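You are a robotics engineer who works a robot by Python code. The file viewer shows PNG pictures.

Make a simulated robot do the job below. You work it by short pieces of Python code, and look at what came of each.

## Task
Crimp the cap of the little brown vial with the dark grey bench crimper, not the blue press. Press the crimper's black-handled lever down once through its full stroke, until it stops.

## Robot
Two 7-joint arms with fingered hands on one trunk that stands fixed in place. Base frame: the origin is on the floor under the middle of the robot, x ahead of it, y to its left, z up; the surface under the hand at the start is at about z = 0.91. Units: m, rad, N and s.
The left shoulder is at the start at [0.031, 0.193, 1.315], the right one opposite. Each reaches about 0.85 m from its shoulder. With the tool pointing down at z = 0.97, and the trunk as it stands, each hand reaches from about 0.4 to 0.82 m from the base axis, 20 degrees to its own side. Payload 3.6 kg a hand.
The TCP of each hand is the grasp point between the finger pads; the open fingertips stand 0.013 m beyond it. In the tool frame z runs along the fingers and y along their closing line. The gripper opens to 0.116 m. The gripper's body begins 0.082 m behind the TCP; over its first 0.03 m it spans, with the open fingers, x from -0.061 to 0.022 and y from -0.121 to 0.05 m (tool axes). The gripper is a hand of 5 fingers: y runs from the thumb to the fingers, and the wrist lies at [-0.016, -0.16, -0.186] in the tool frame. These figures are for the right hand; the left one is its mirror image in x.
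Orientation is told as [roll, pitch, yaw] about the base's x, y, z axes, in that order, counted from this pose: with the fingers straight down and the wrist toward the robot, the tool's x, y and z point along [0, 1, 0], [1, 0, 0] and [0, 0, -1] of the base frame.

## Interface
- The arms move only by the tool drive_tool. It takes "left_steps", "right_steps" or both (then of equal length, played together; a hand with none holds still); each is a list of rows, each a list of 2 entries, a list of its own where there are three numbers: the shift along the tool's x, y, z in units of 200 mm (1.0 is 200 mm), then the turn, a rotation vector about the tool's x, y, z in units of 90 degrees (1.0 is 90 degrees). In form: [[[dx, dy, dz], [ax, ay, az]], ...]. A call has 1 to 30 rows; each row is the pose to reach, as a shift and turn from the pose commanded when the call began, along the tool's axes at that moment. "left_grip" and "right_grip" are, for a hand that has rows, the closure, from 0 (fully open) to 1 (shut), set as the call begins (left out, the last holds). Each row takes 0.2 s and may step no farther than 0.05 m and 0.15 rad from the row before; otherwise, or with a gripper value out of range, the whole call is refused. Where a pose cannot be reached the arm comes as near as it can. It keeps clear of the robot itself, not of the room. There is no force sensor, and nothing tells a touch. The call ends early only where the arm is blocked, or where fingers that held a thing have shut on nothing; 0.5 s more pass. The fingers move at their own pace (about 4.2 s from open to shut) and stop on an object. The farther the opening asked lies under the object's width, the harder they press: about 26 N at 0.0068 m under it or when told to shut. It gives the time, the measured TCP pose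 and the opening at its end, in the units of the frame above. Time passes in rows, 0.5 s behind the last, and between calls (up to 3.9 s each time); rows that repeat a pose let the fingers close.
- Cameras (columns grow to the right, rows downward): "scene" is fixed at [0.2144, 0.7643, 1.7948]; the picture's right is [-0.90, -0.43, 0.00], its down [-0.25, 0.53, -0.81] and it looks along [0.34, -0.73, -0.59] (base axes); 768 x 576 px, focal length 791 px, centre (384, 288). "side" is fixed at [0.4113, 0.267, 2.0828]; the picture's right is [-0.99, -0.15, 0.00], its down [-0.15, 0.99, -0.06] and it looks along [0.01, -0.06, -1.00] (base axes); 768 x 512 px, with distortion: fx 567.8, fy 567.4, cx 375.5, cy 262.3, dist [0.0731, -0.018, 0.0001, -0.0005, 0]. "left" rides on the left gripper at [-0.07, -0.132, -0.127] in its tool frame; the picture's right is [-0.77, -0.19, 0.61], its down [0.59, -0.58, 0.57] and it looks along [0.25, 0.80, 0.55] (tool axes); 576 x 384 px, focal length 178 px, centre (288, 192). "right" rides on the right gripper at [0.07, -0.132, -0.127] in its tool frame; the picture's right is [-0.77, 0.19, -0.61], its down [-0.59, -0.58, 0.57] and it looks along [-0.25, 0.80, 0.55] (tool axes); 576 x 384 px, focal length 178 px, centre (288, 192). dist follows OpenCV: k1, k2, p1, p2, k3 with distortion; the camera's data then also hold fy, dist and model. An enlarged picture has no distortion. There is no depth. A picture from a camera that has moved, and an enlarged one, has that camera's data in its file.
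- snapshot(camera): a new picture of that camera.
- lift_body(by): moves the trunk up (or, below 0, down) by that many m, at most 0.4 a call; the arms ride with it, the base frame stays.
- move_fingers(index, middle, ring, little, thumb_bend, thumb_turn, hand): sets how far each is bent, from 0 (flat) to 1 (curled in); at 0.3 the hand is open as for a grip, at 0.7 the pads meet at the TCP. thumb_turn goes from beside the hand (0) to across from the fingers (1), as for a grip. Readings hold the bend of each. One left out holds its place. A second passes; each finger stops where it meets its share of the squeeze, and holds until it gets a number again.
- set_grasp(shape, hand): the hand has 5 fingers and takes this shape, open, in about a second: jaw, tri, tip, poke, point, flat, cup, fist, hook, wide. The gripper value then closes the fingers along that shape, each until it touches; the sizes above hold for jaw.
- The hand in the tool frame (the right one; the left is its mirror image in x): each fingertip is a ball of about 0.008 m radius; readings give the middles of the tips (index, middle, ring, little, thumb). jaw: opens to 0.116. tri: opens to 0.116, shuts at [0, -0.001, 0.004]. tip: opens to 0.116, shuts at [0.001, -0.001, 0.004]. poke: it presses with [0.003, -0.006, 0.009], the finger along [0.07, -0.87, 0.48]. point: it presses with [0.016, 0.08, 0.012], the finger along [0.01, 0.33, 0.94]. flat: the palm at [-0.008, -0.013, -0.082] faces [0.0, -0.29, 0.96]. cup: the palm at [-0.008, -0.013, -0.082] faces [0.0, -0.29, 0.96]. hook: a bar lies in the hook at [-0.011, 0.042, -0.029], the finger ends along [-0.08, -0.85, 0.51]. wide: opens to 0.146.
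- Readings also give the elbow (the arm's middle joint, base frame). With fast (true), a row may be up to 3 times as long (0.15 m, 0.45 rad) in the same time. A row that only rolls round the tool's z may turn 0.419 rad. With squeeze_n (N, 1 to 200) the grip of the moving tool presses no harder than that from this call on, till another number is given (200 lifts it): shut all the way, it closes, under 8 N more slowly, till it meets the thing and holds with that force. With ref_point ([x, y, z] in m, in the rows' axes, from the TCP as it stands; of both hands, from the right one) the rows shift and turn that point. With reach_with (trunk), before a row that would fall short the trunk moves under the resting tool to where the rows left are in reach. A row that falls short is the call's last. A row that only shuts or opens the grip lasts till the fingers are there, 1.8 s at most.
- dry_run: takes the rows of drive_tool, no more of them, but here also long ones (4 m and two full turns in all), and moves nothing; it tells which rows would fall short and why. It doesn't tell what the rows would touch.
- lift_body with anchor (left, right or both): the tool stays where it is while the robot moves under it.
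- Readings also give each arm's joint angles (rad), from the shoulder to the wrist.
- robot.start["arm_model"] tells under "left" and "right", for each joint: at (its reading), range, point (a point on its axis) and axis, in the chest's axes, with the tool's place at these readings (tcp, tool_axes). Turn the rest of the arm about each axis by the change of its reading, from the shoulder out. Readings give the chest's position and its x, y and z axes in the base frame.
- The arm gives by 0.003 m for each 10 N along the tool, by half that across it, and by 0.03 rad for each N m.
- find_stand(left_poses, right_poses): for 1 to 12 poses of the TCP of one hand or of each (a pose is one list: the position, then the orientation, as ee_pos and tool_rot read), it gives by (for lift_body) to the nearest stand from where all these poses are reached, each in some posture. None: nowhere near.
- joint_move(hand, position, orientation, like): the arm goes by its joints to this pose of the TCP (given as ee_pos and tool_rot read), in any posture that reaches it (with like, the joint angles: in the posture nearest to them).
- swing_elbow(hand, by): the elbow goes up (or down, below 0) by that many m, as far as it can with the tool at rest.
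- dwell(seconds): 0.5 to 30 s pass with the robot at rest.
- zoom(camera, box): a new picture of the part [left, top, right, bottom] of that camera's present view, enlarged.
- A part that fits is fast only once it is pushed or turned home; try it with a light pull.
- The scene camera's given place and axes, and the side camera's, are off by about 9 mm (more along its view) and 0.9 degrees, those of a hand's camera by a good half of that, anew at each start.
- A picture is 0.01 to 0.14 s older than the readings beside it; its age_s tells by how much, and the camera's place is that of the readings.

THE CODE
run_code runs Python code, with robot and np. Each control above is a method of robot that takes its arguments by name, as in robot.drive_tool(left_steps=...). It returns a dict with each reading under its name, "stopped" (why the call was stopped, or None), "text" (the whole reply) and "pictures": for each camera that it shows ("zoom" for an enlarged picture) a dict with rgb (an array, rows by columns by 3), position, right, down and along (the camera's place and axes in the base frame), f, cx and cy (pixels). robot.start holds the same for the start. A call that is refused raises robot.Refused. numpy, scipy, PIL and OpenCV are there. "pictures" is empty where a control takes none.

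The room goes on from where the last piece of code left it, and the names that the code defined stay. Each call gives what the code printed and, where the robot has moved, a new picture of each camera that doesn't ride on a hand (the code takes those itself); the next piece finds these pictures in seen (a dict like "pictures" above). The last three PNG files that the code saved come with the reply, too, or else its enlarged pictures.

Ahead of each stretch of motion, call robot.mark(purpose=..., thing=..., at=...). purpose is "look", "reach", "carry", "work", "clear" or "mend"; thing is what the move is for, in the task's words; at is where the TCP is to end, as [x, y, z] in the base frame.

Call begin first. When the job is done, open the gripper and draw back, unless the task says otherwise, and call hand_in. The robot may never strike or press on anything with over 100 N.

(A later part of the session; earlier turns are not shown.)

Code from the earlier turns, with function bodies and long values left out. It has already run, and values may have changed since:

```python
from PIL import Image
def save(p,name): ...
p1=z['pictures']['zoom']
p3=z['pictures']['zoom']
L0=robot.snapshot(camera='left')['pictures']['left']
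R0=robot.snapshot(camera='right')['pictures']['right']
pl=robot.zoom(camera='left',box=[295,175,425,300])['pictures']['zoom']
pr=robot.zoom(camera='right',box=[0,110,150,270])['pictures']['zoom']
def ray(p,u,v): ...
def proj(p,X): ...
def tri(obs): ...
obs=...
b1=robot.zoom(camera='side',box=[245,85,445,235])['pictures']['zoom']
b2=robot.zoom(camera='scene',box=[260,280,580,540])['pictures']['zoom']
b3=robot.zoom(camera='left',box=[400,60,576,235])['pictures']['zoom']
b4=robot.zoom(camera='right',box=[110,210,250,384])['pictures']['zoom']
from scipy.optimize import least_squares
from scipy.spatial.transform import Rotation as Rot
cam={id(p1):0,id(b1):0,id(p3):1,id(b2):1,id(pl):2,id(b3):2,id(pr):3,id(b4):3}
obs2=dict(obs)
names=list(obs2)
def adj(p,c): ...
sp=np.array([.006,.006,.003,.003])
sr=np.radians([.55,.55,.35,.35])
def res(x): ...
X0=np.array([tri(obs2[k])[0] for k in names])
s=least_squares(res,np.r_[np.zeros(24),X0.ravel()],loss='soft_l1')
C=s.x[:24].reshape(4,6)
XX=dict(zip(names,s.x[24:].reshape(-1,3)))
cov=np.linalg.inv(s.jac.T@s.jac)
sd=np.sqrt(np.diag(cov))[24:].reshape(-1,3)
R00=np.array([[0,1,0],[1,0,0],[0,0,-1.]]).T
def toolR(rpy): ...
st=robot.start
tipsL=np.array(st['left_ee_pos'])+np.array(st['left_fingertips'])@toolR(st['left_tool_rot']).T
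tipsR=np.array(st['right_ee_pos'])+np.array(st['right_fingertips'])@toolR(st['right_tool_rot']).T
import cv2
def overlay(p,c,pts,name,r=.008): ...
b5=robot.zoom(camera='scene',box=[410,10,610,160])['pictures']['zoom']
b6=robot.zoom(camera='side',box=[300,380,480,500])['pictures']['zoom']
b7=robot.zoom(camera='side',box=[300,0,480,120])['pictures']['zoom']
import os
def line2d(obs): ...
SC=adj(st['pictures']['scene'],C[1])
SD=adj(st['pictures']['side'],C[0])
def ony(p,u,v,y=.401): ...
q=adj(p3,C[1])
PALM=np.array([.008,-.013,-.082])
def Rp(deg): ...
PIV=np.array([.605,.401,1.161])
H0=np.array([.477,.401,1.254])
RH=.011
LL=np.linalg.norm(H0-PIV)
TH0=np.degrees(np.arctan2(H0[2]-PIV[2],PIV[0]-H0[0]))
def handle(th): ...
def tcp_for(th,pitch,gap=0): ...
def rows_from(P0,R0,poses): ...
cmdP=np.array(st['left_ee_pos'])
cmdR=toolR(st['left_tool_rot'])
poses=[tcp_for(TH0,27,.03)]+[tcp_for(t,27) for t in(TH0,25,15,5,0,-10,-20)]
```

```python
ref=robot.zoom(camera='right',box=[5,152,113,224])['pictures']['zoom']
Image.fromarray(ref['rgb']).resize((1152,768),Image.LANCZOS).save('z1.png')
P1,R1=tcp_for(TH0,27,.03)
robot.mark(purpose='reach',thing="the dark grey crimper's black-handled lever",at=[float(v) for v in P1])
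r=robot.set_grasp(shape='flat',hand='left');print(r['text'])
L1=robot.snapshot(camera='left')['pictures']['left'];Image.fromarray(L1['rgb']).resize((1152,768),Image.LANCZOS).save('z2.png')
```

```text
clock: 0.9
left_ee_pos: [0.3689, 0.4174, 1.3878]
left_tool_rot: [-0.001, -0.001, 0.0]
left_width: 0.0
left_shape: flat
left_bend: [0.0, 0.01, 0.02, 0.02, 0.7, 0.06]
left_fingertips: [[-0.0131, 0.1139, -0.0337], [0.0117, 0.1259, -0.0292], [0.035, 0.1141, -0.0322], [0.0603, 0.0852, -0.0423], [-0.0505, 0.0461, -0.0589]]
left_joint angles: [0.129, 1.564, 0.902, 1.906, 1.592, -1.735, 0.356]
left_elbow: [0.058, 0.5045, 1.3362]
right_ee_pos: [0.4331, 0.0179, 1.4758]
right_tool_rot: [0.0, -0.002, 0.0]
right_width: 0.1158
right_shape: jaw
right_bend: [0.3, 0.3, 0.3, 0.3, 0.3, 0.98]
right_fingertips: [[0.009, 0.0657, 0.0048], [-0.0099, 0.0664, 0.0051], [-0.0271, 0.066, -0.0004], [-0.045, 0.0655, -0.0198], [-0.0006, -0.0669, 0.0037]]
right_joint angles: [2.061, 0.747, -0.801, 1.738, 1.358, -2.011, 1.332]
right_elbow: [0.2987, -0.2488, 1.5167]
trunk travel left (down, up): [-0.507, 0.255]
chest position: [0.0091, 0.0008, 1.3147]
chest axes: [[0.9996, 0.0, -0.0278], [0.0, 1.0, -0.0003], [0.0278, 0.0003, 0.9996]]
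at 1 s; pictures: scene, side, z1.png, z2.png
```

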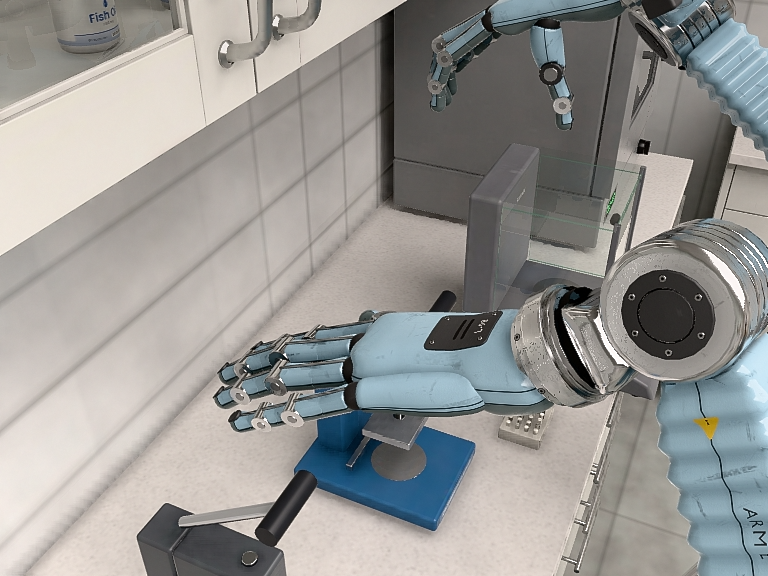

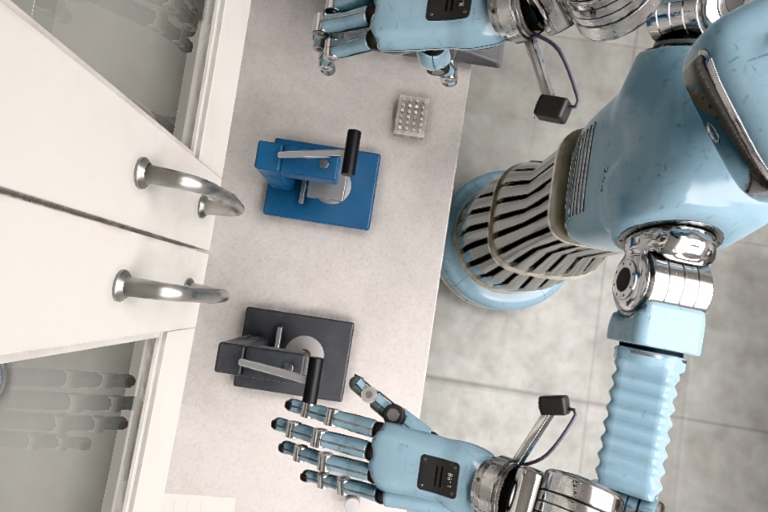

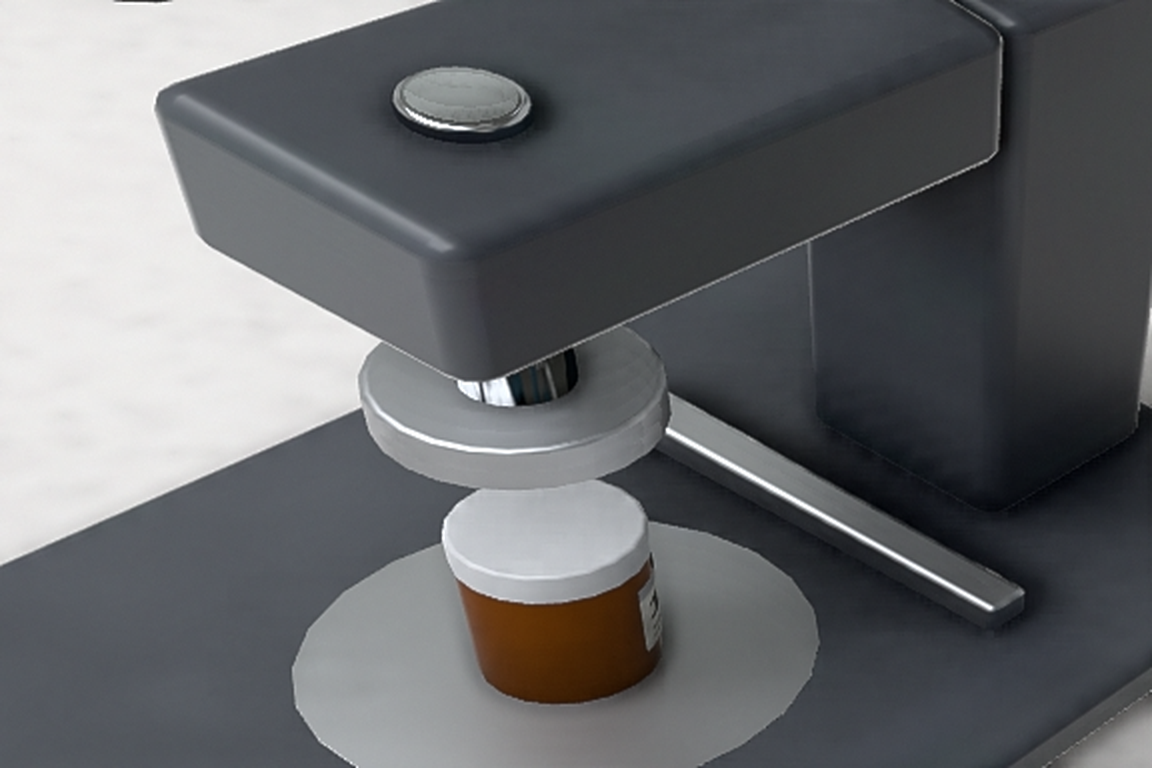

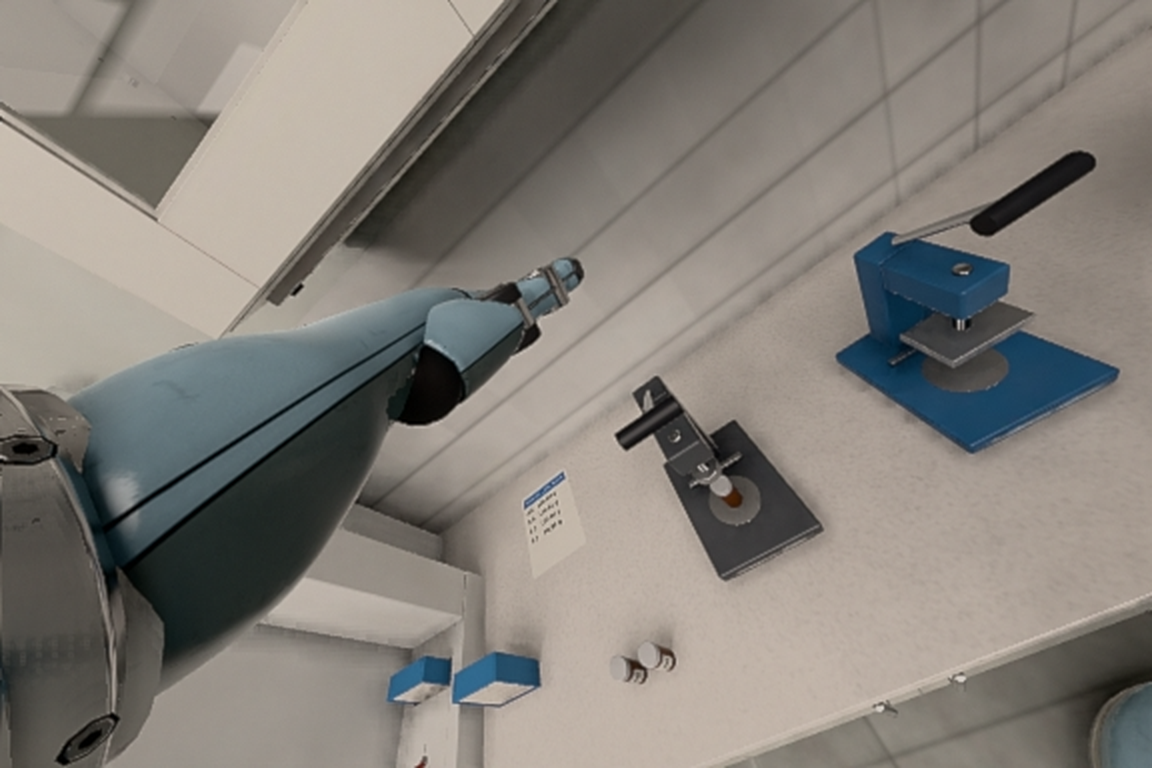

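```python
PALM=np.array([.016,-.013,-.082])
def drive(poses,**kw):
    global cmdP,cmdR
    r=robot.drive_tool(left_steps=rows_from(cmdP,cmdR,poses),**kw)
    cmdP,cmdR=poses[-1]
    Pm=np.array(r['left_ee_pos']);Rm=toolR(r['left_tool_rot'])
    print('stopped',r['stopped'],'cmd',cmdP,'meas',Pm,'err mm',(Pm-cmdP)*1000,'rot err',Rot.from_matrix(Rm@cmdR.T).as_rotvec())
    print('palm',Pm+Rm@PALM,'palm err mm',(Pm+Rm@PALM-cmdP-cmdR@PALM)*1000)
    return r
PI0=12
P1,R1=tcp_for(TH0,PI0,.022)
a=cmdP+cmdR@PALM;c=P1+R1@PALM;b=c+np.array([-.015,0,.07])
N=11;poses=[]
for i in range(1,N+1):
    t=i/N;t=t*t*(3-2*t)
    pm=(1-t)**2*a+2*t*(1-t)*b+t*t*c;R=Rp(PI0*t);poses.append((pm-R@PALM,R))
d=robot.dry_run(left_steps=rows_from(cmdP,cmdR,poses+[tcp_for(t,PI0+(TH0-t)/2) for t in(TH0,25,15,5,0,-10)]));print(d['text'])
assert 'every row is in reach' in d['text']
robot.mark(purpose='reach',thing="the dark grey crimper's black-handled lever",at=[float(v) for v in P1])
r=drive(poses);print(r['text'])
def look():
    global Lc,Rc,Sc
    Lc=robot.snapshot(camera='left')['pictures']['left'];Image.fromarray(Lc['rgb']).resize((1152,768),Image.LANCZOS).save('z1.png')
    Rc=robot.zoom(camera='right',box=[0,110,180,230])['pictures']['zoom'];Image.fromarray(Rc['rgb']).resize((1152,768),Image.LANCZOS).save('z2.png')
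    Sc=robot.zoom(camera='scene',box=[120,376,400,576])['pictures']['zoom'];save(Sc,'z3.png')
look()
```

```text
every row is in reach
left fingertips at the last pose, as now bent (base frame): [[0.577, 0.371, 1.177], [0.59, 0.396, 1.181], [0.578, 0.419, 1.176], [0.548, 0.444, 1.168], [0.507, 0.334, 1.159]]
stopped None cmd [0.5096 0.385  1.2094] meas [0.5117 0.3847 1.2084] err mm [ 2.1405 -0.3    -0.9753] rot err [-0.002   0.0024  0.0026]
palm [0.4821 0.4008 1.2859] palm err mm [ 2.2879 -0.2248 -0.9344]
clock: 4.0
left_ee_pos: [0.5117, 0.3847, 1.2084]
left_tool_rot: [-0.002, -0.207, 0.003]
left_width: 0.1078
left_shape: flat
left_bend: [0.0, 0.0, 0.0, 0.0, 0.81, 0.0]
left_fingertips: [[-0.0122, 0.114, -0.036], [0.0122, 0.127, -0.0322], [0.0364, 0.1156, -0.0352], [0.0611, 0.0859, -0.0458], [-0.0413, 0.0507, -0.0623]]
left_joint angles: [0.094, 1.285, 0.297, 2.075, 1.011, -1.077, 0.492]
left_elbow: [0.0695, 0.4934, 1.2368]
right_ee_pos: [0.4334, 0.0183, 1.4756]
right_tool_rot: [0.0, -0.002, 0.0]
right_width: 0.1158
right_shape: jaw
right_bend: [0.3, 0.3, 0.3, 0.3, 0.3, 0.98]
right_fingertips: [[0.009, 0.0657, 0.0048], [-0.0099, 0.0664, 0.0051], [-0.0271, 0.066, -0.0004], [-0.045, 0.0655, -0.0198], [-0.0006, -0.0669, 0.0037]]
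right_joint angles: [2.061, 0.745, -0.801, 1.737, 1.356, -2.009, 1.332]
right_elbow: [0.2952, -0.2494, 1.5176]
left joints allow a turn about the tool's z of: [1.745, -1.047]
trunk travel left (down, up): [-0.507, 0.255]
chest position: [0.0091, 0.0008, 1.3147]
chest axes: [[0.9996, 0.0, -0.0278], [0.0, 1.0, -0.0003], [0.0278, 0.0003, 0.9996]]
at 4 s; pictures: scene, side, z1.png, z2.png, z3.png
```

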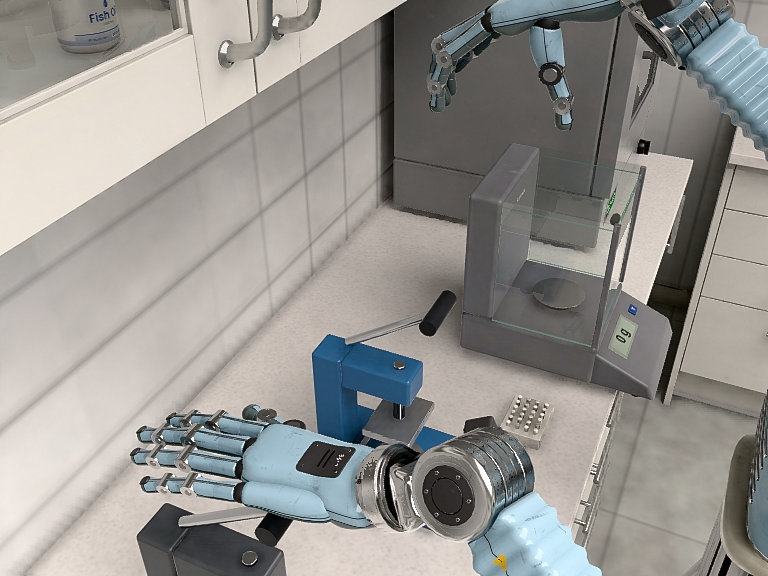

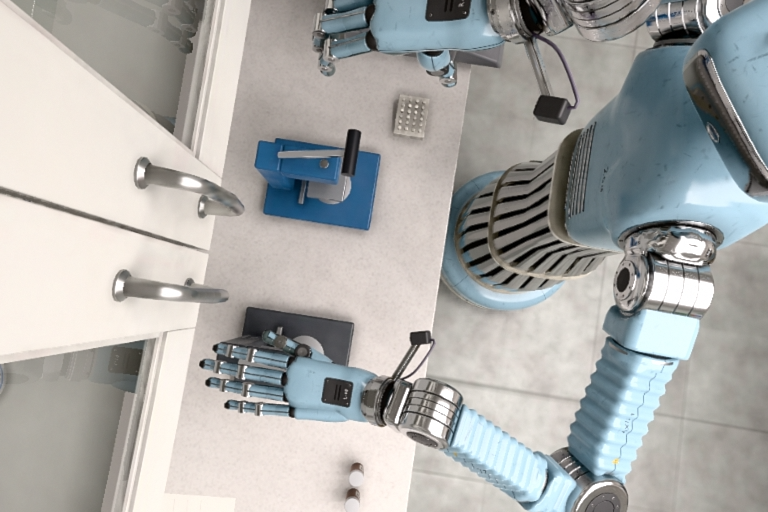

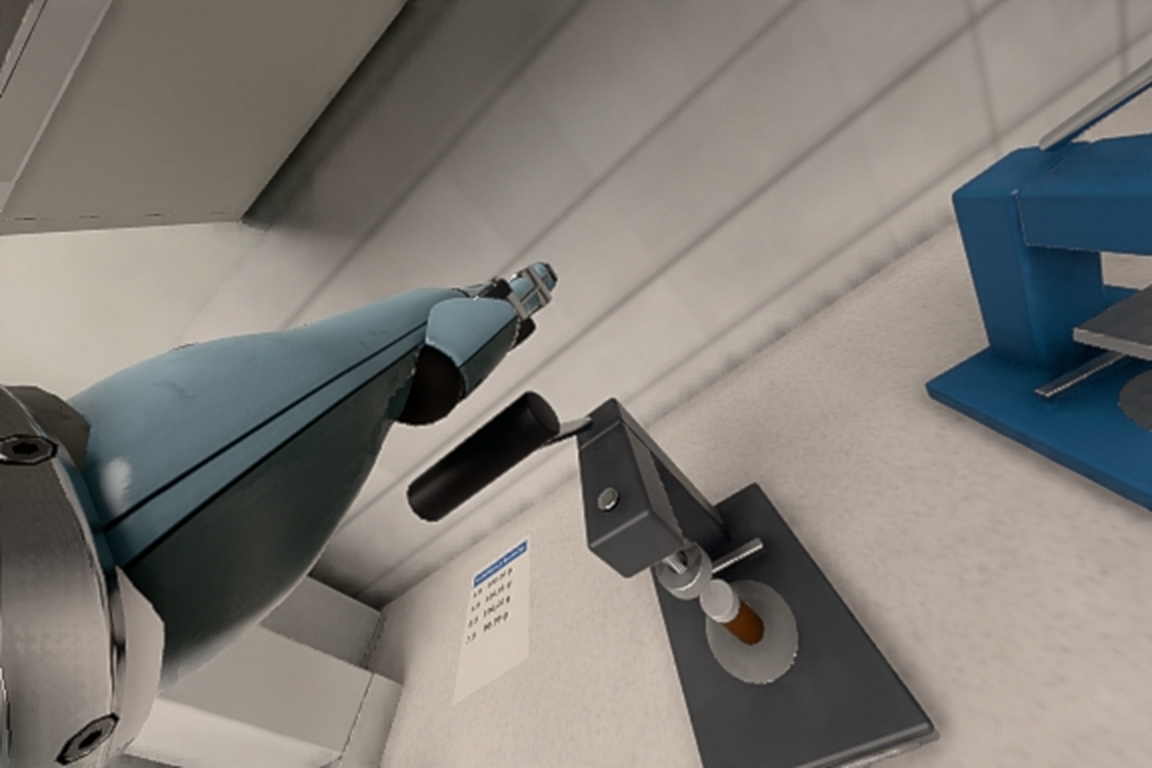

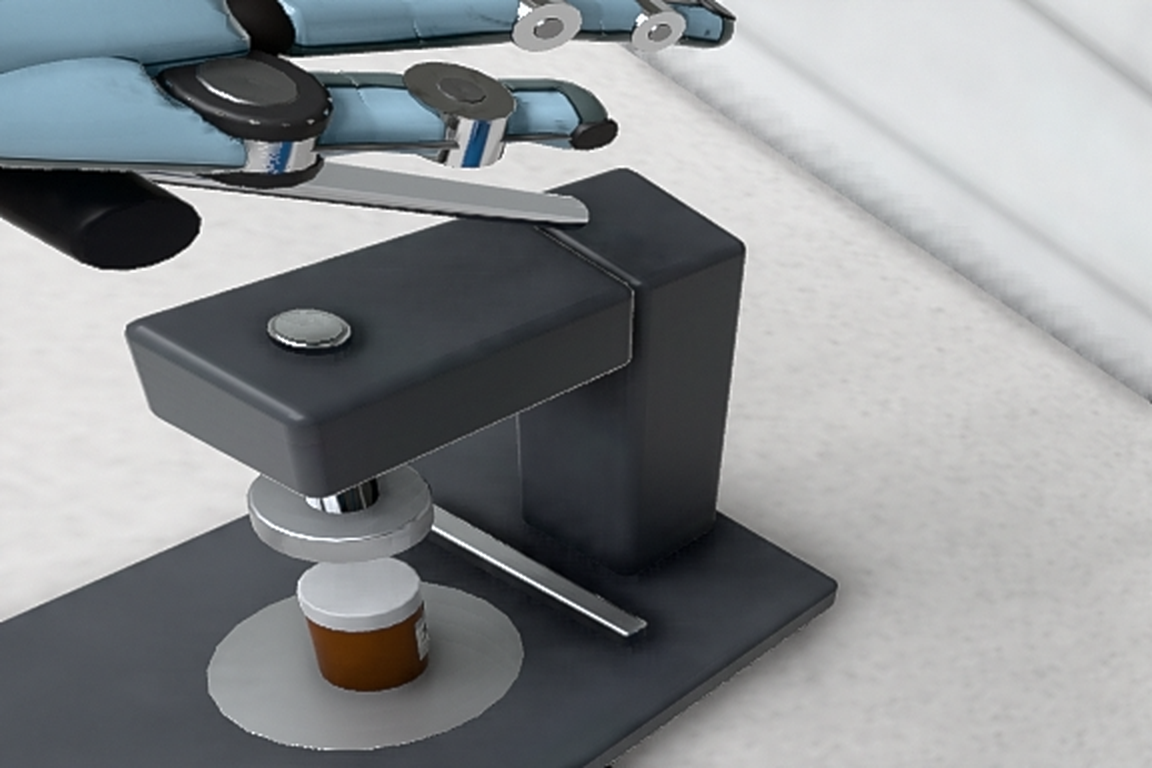

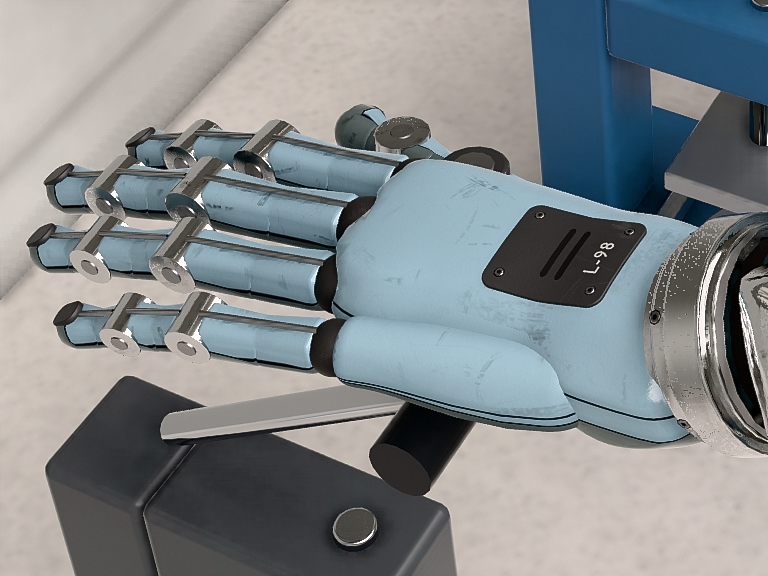

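```python
Lh,Rh=Lc,Rc
ql=adj(Lc,C[2])
for k in('hL','hR','ram','anvil','A','B'):print(k,2*proj(ql,XX[k]))
print('hL',tri([(ql,424/2,501/2),(adj(p3,C[1]),560,427),(adj(p1,C[0]),465,494)]))
print('hR',tri([(ql,541/2,415/2),(adj(pr,C[3]),53,87),(adj(p1,C[0]),496,289)]))
qr=adj(ref,C[3])
print('cap top',tri([(qr,546/2,527/2),(ql,716/2,599/2)]),ony(qr,546/2,527/2))
print('head top',ony(qr,513/2,383/2),'head bottom',ony(qr,520/2,420/2),'vial bottom',ony(qr,569/2,658/2),'anvil',ony(qr,556/2,655/2))
```

```text
hL [426.6437 494.2075]
hR [542.9546 408.4045]
ram [607.2398 494.6463]
anvil [748.2006 625.7524]
A [756.0509 481.4687]
B [933.0185 723.7748]
hL (array([0.4763, 0.4359, 1.2545]), [np.float64(0.0017341957554026827), np.float64(0.0010122599375419405), np.float64(0.0008380212345997117)])
hR (array([0.4775, 0.3678, 1.2518]), [np.float64(0.0014820791777448235), np.float64(0.0004793096437542065), np.float64(0.0010770669393646154)])
cap top (array([0.5306, 0.4057, 0.9961]), [np.float64(0.0007651615951206641), np.float64(0.000765161595120558)]) [0.5274 0.401  1.0061]
head top [0.5269 0.401  1.0632] head bottom [0.5268 0.401  1.0496] vial bottom [0.5267 0.401  0.9474] anvil [0.5245 0.401  0.9518]
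at 4 s; pictures: none, as the robot has not moved
```

```python
def pitch_of(th): return PI0+(TH0-th)/2
poses=[tcp_for(TH0,PI0,g) for g in(.017,.009,.002)]+[tcp_for(t,pitch_of(t)) for t in np.linspace(TH0-2,12,9)]
robot.mark(purpose='work',thing="the dark grey crimper's black-handled lever",at=[float(v) for v in poses[-1][0]])
r=drive(poses);print(r['left_bend'])
look()
```

```text
stopped None cmd [0.4941 0.385  1.1352] meas [0.494  0.3844 1.1397] err mm [-0.1006 -0.6     4.5131] rot err [ 0.0055 -0.0011  0.0014]
palm [0.4487 0.4    1.2094] palm err mm [-0.2012 -1.0469  4.5489]
[0.0, 0.0, 0.0, 0.0, 0.74, 0.02]
at 7 s; pictures: scene, side, z1.png, z2.png, z3.png
```

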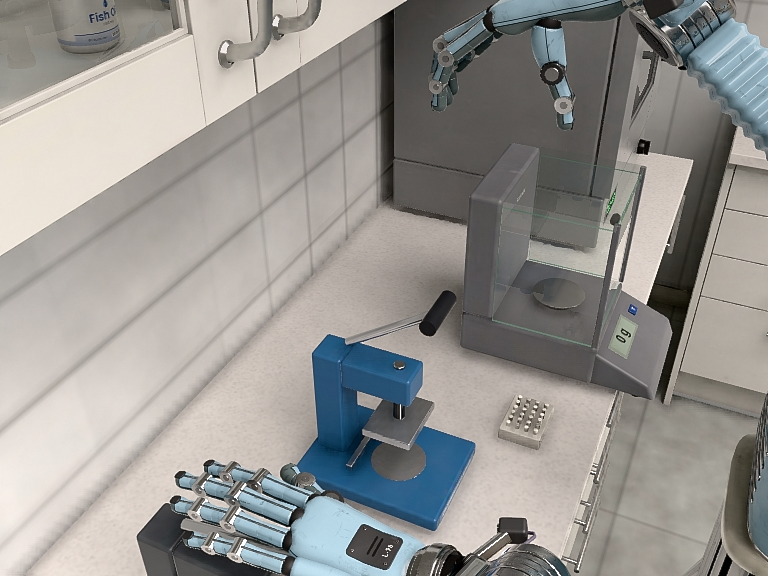

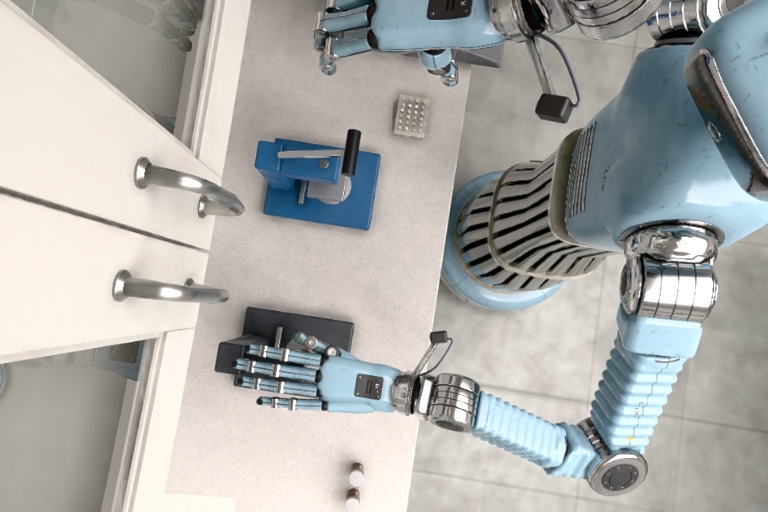

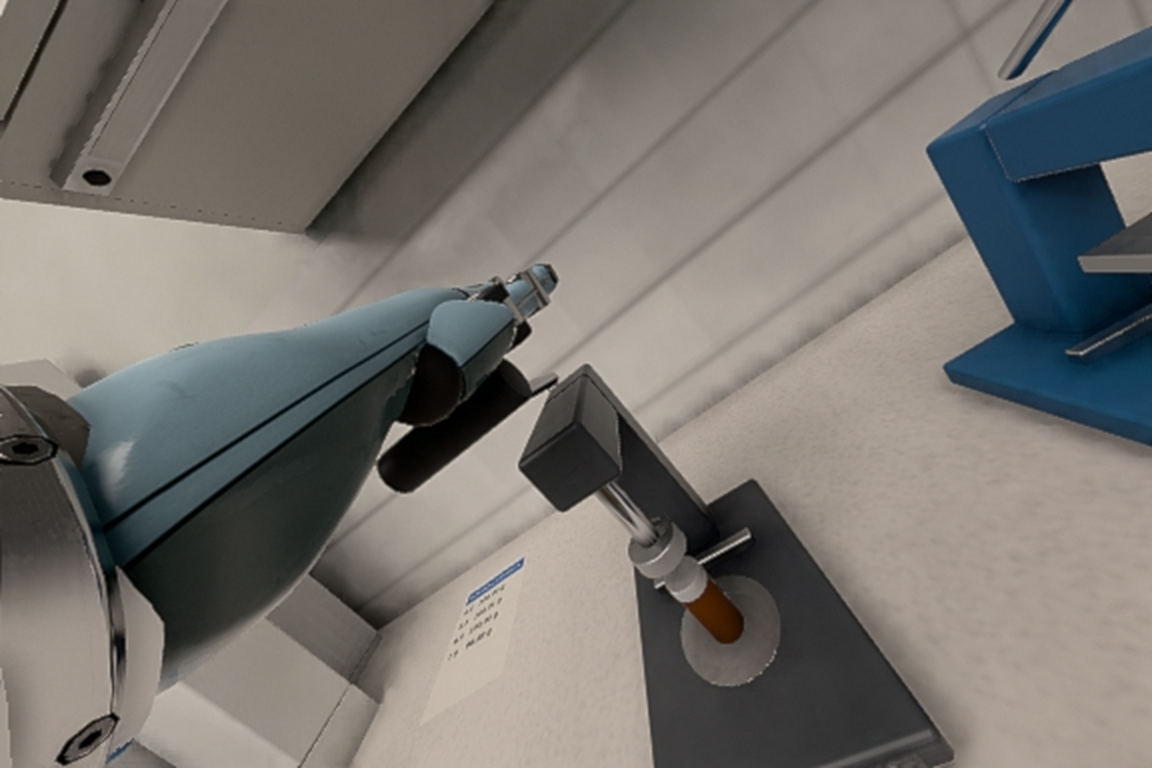

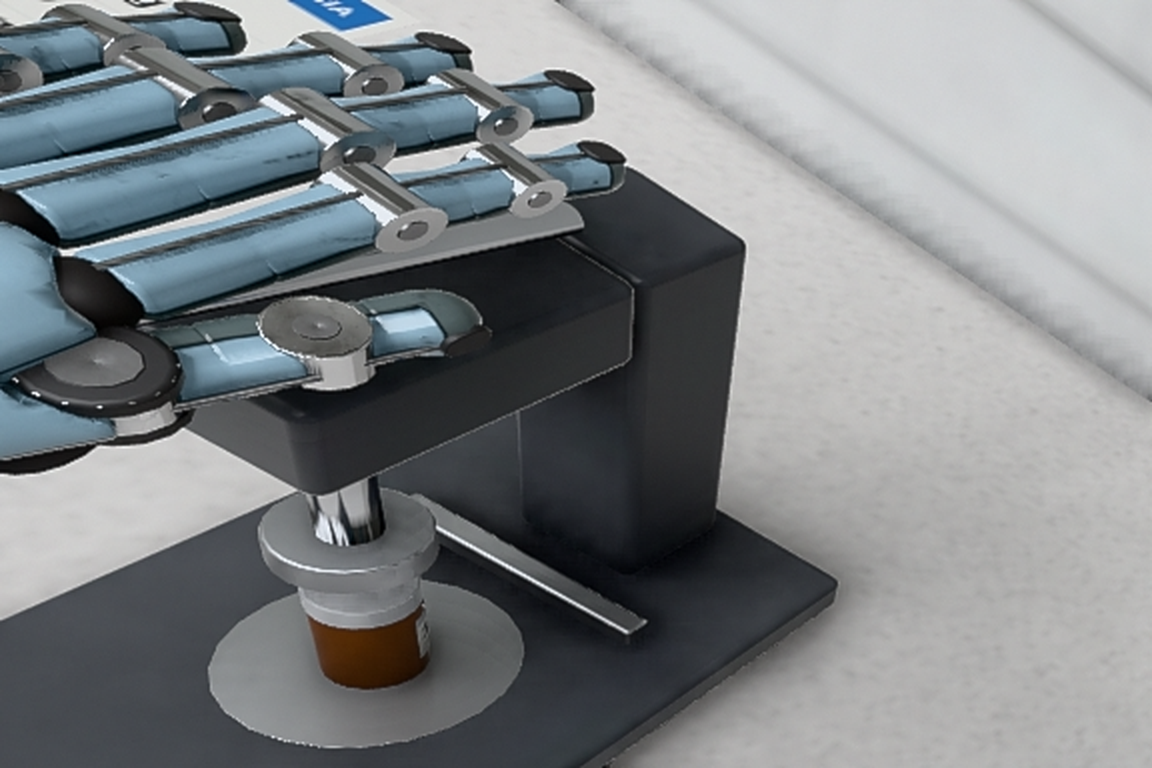

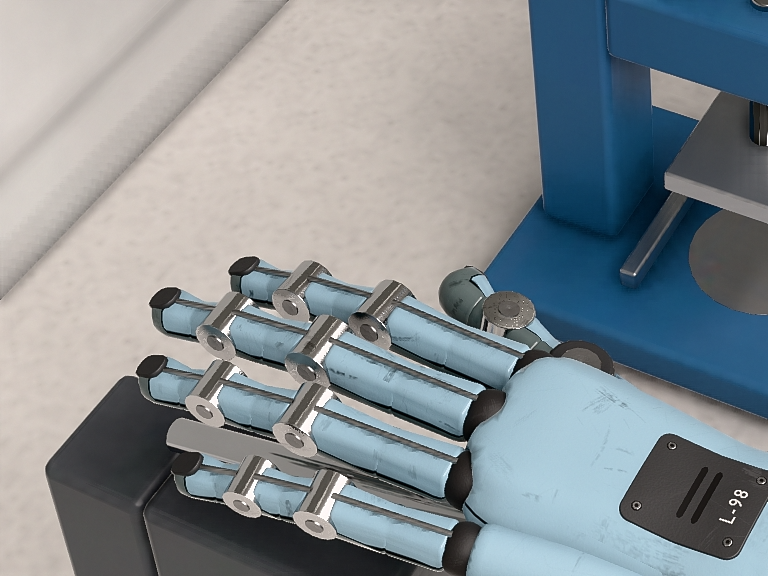

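```python
ql=adj(Lc,C[2]);qr=adj(Rc,C[3]);qh=adj(Rh,C[3])
print('head top before',ony(qh,341/2,498/2),'now',ony(qr,348/2,528/2))
print('handle R',ony(ql,513/2,381/2,.367),'L',ony(ql,395/2,473/2,.436))
zl=robot.zoom(camera='left',box=[270,235,405,325])['pictures']['zoom'];Image.fromarray(zl['rgb']).resize((1152,768),Image.LANCZOS).save('z1.png')
zl2=robot.zoom(camera='left',box=[170,150,335,260])['pictures']['zoom'];Image.fromarray(np.clip(255*(zl2['rgb']/255.)**.6,0,255).astype(np.uint8)).resize((1152,768),Image.LANCZOS).save('z2.png')
print(r['text'])
```

```text
head top before [0.5272 0.401  1.0634] now [0.5291 0.401  1.0406]
handle R [0.4536 0.367  1.1913] L [0.4511 0.436  1.1934]
clock: 6.8
left_ee_pos: [0.494, 0.3844, 1.1397]
left_tool_rot: [0.006, -0.42, -0.001]
left_width: 0.1078
left_shape: flat
left_bend: [0.0, 0.0, 0.0, 0.0, 0.74, 0.02]
left_fingertips: [[-0.0122, 0.114, -0.036], [0.0122, 0.127, -0.0322], [0.0364, 0.1156, -0.0352], [0.0611, 0.0859, -0.0458], [-0.0413, 0.0507, -0.0623]]
left_joint angles: [-0.178, 0.974, 0.335, 2.18, 0.695, -0.766, 0.41]
left_elbow: [0.0051, 0.4593, 1.1487]
right_ee_pos: [0.432, 0.0157, 1.476]
right_tool_rot: [0.0, -0.002, 0.0]
right_width: 0.1158
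right_shape: jaw
right_bend: [0.3, 0.3, 0.3, 0.3, 0.3, 0.98]
right_fingertips: [[0.009, 0.0657, 0.0048], [-0.0099, 0.0664, 0.0051], [-0.0271, 0.066, -0.0004], [-0.045, 0.0655, -0.0198], [-0.0006, -0.0669, 0.0037]]
right_joint angles: [2.059, 0.747, -0.801, 1.738, 1.356, -2.011, 1.332]
right_elbow: [0.2952, -0.2494, 1.5176]
left joints allow a turn about the tool's z of: [0.175, -4.189]
trunk travel left (down, up): [-0.507, 0.255]
chest position: [0.0081, -0.0, 1.3154]
chest axes: [[0.9996, 0.0005, -0.027], [-0.0004, 1.0, 0.0005], [0.027, -0.0005, 0.9996]]
at 7 s; pictures: z1.png, z2.png
```

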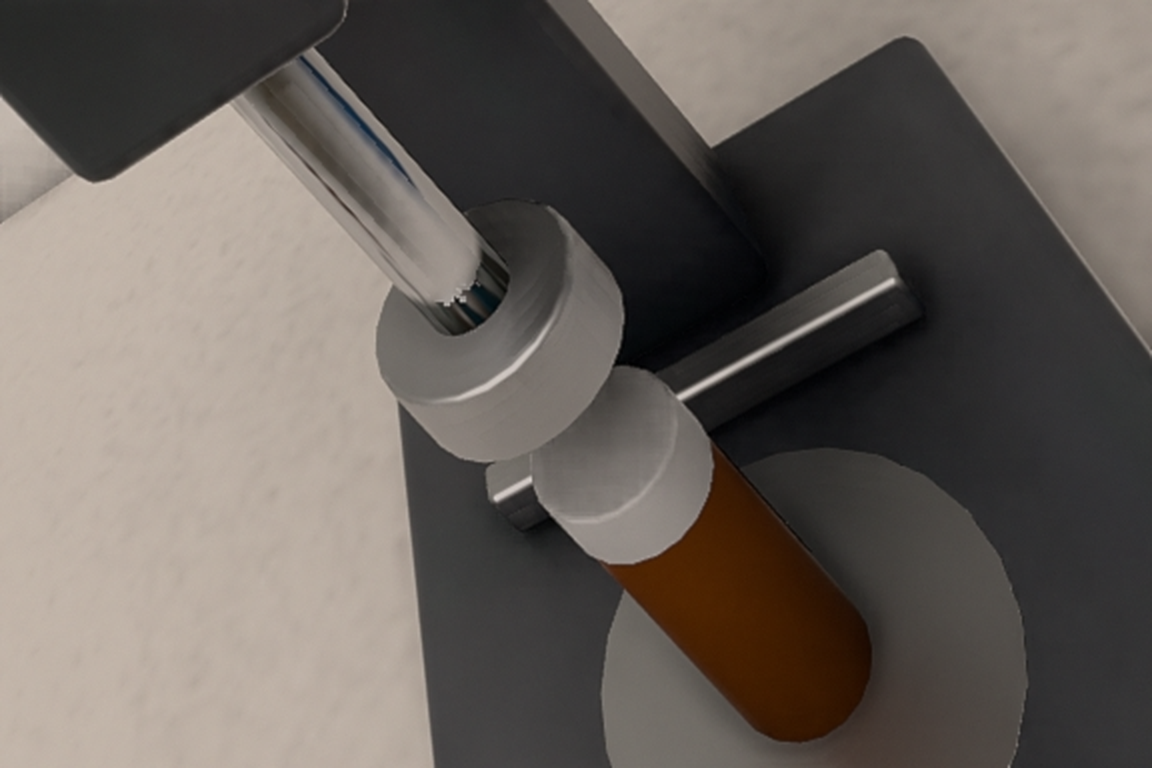

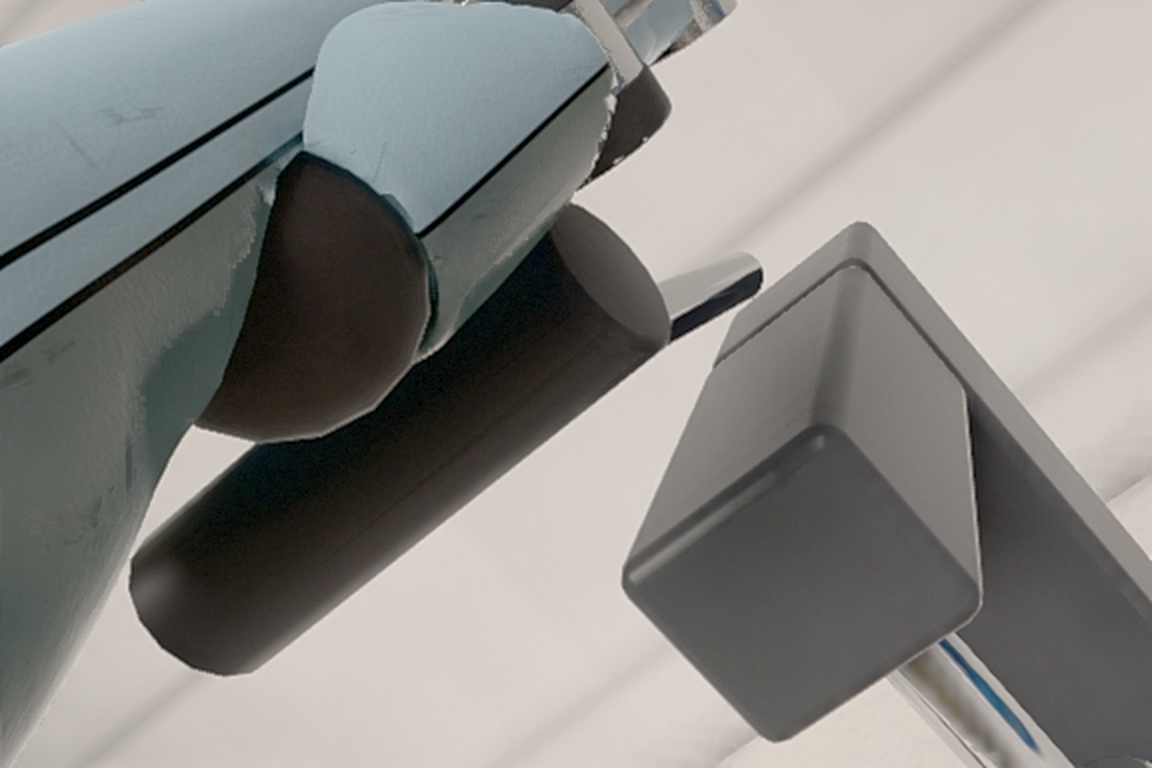

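```python
def onx(p,u,v,x=.527):
    o,d=ray(p,u,v);return o+d*(x-o[0])/d[0]
q=adj(zl,C[2])
for n,uv in dict(headtop=(473,302),headbot=(527,362),cap=(606,445),vialbot=(803,668)).items():print(n,onx(q,uv[0]/2,uv[1]/2))
q=adj(zl2,C[2]);print('hR',ony(q,610/2,277/2,.367),'pivot',ony(q,752/2,272/2),'head NR',ony(q,825/2,430/2,.378))
tips=np.array(r['left_fingertips'])
for t,pi in[(0,30),(-5,35),(-10,39),(-15,43),(-20,47)]:
    P,R=tcp_for(t,pi);print(t,pi,'palm',P+R@PALM,'mid tip',P+R@tips[1],'thumb',P+R@tips[4],'wrist',P+R@np.array([.016,-.16,-.186]),'cam',P+R@np.array([-.07,-.132,-.127]))
print(robot.dry_run(left_steps=rows_from(cmdP,cmdR,[tcp_for(t,pi) for t,pi in[(0,31),(-5,35),(-10,39),(-15,43),(-20,47)]]))['text'])
```

```text
headtop [0.527  0.4001 1.0391]
headbot [0.527  0.4002 1.0241]
cap [0.527  0.3997 1.0024]
vialbot [0.527  0.4004 0.9419]
hR [0.4562 0.367  1.1912] pivot [0.6159 0.401  1.1578] head NR [0.5098 0.378  1.145 ]
0 30 palm [0.4443 0.401  1.1717] mid tip [0.5904 0.3972 1.1986] thumb [0.5093 0.3437 1.1865] wrist [0.265  0.401  1.1883] cam [0.3187 0.315  1.1512]
-5 35 palm [0.444  0.401  1.1577] mid tip [0.5872 0.3972 1.1972] thumb [0.5074 0.3437 1.1781] wrist [0.2639 0.401  1.1585] cam [0.3207 0.315  1.1263]
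-10 39 palm [0.445  0.401  1.1437] mid tip [0.5852 0.3972 1.1931] thumb [0.5069 0.3437 1.1685] wrist [0.2653 0.401  1.132 ] cam [0.3242 0.315  1.1038]
-15 43 palm [0.4473 0.401  1.1299] mid tip [0.5837 0.3972 1.189 ] thumb [0.5073 0.3437 1.159 ] wrist [0.2689 0.401  1.1057] cam [0.3296 0.315  1.0817]
-20 47 palm [0.4508 0.401  1.1164] mid tip [0.5827 0.3972 1.1848] thumb [0.5087 0.3437 1.1496] wrist [0.2745 0.401  1.0798] cam [0.3367 0.315  1.0601]
every row is in reach
left fingertips at the last pose, as now bent (base frame): [[0.571, 0.371, 1.178], [0.583, 0.396, 1.185], [0.573, 0.42, 1.179], [0.544, 0.445, 1.164], [0.509, 0.343, 1.15]]
at 7 s; pictures: scene, side
```

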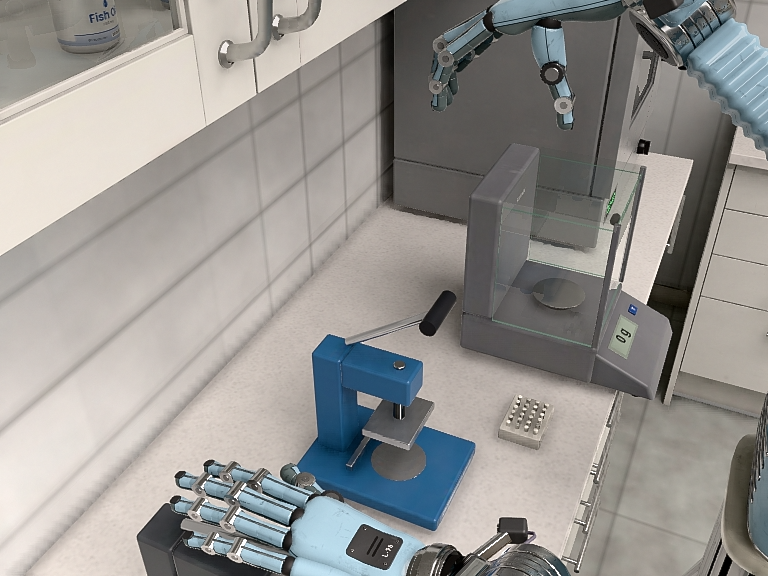

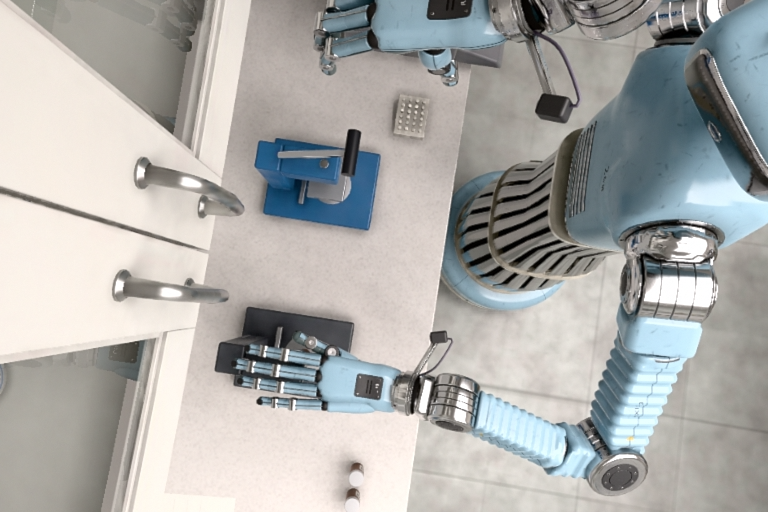

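```python
def pitch_of(th): return PI0+(TH0-th)/2 if th>=12 else 24+.75*(12-th)
poses=[tcp_for(t,pitch_of(t)) for t in np.linspace(10,-4,7)]
robot.mark(purpose='work',thing="the dark grey crimper's black-handled lever",at=[float(v) for v in poses[-1][0]])
r=drive(poses);print(r['left_bend'],r['left_fingertips'][4],r['chest position'])
def look2():
    global zl,zl2,Lc,Rc
    Lc=robot.snapshot(camera='left')['pictures']['left'];q=adj(Lc,C[2])
    u,v=proj(q,[.527,.401,1.0]);u=int(u);v=int(min(v,338))
    zl=robot.zoom(camera='left',box=[u-67,v-45,u+68,v+45])['pictures']['zoom'];Image.fromarray(zl['rgb']).resize((1152,768),Image.LANCZOS).save('z1.png')
    zl2=robot.zoom(camera='left',box=[160,130,355,260])['pictures']['zoom'];Image.fromarray(np.clip(255*(zl2['rgb']/255.)**.6,0,255).astype(np.uint8)).resize((1152,768),Image.LANCZOS).save('z2.png')
    Rc=robot.zoom(camera='right',box=[0,110,180,230])['pictures']['zoom'];Image.fromarray(Rc['rgb']).resize((1152,768),Image.LANCZOS).save('z3.png')
look2()
```

```text
stopped None cmd [0.5023 0.385  1.1017] meas [0.4996 0.3832 1.105 ] err mm [-2.676  -1.8     3.3434] rot err [ 0.004  -0.0027 -0.0011]
palm [0.4407 0.399  1.1636] palm err mm [-2.8169 -1.9746  3.2495]
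[0.0, 0.0, 0.0, 0.0, 0.78, 0.0] [-0.0418, 0.0511, -0.0624] [0.0081, 0.0005, 1.3154]
at 9 s; pictures: scene, side, z1.png, z2.png, z3.png
```

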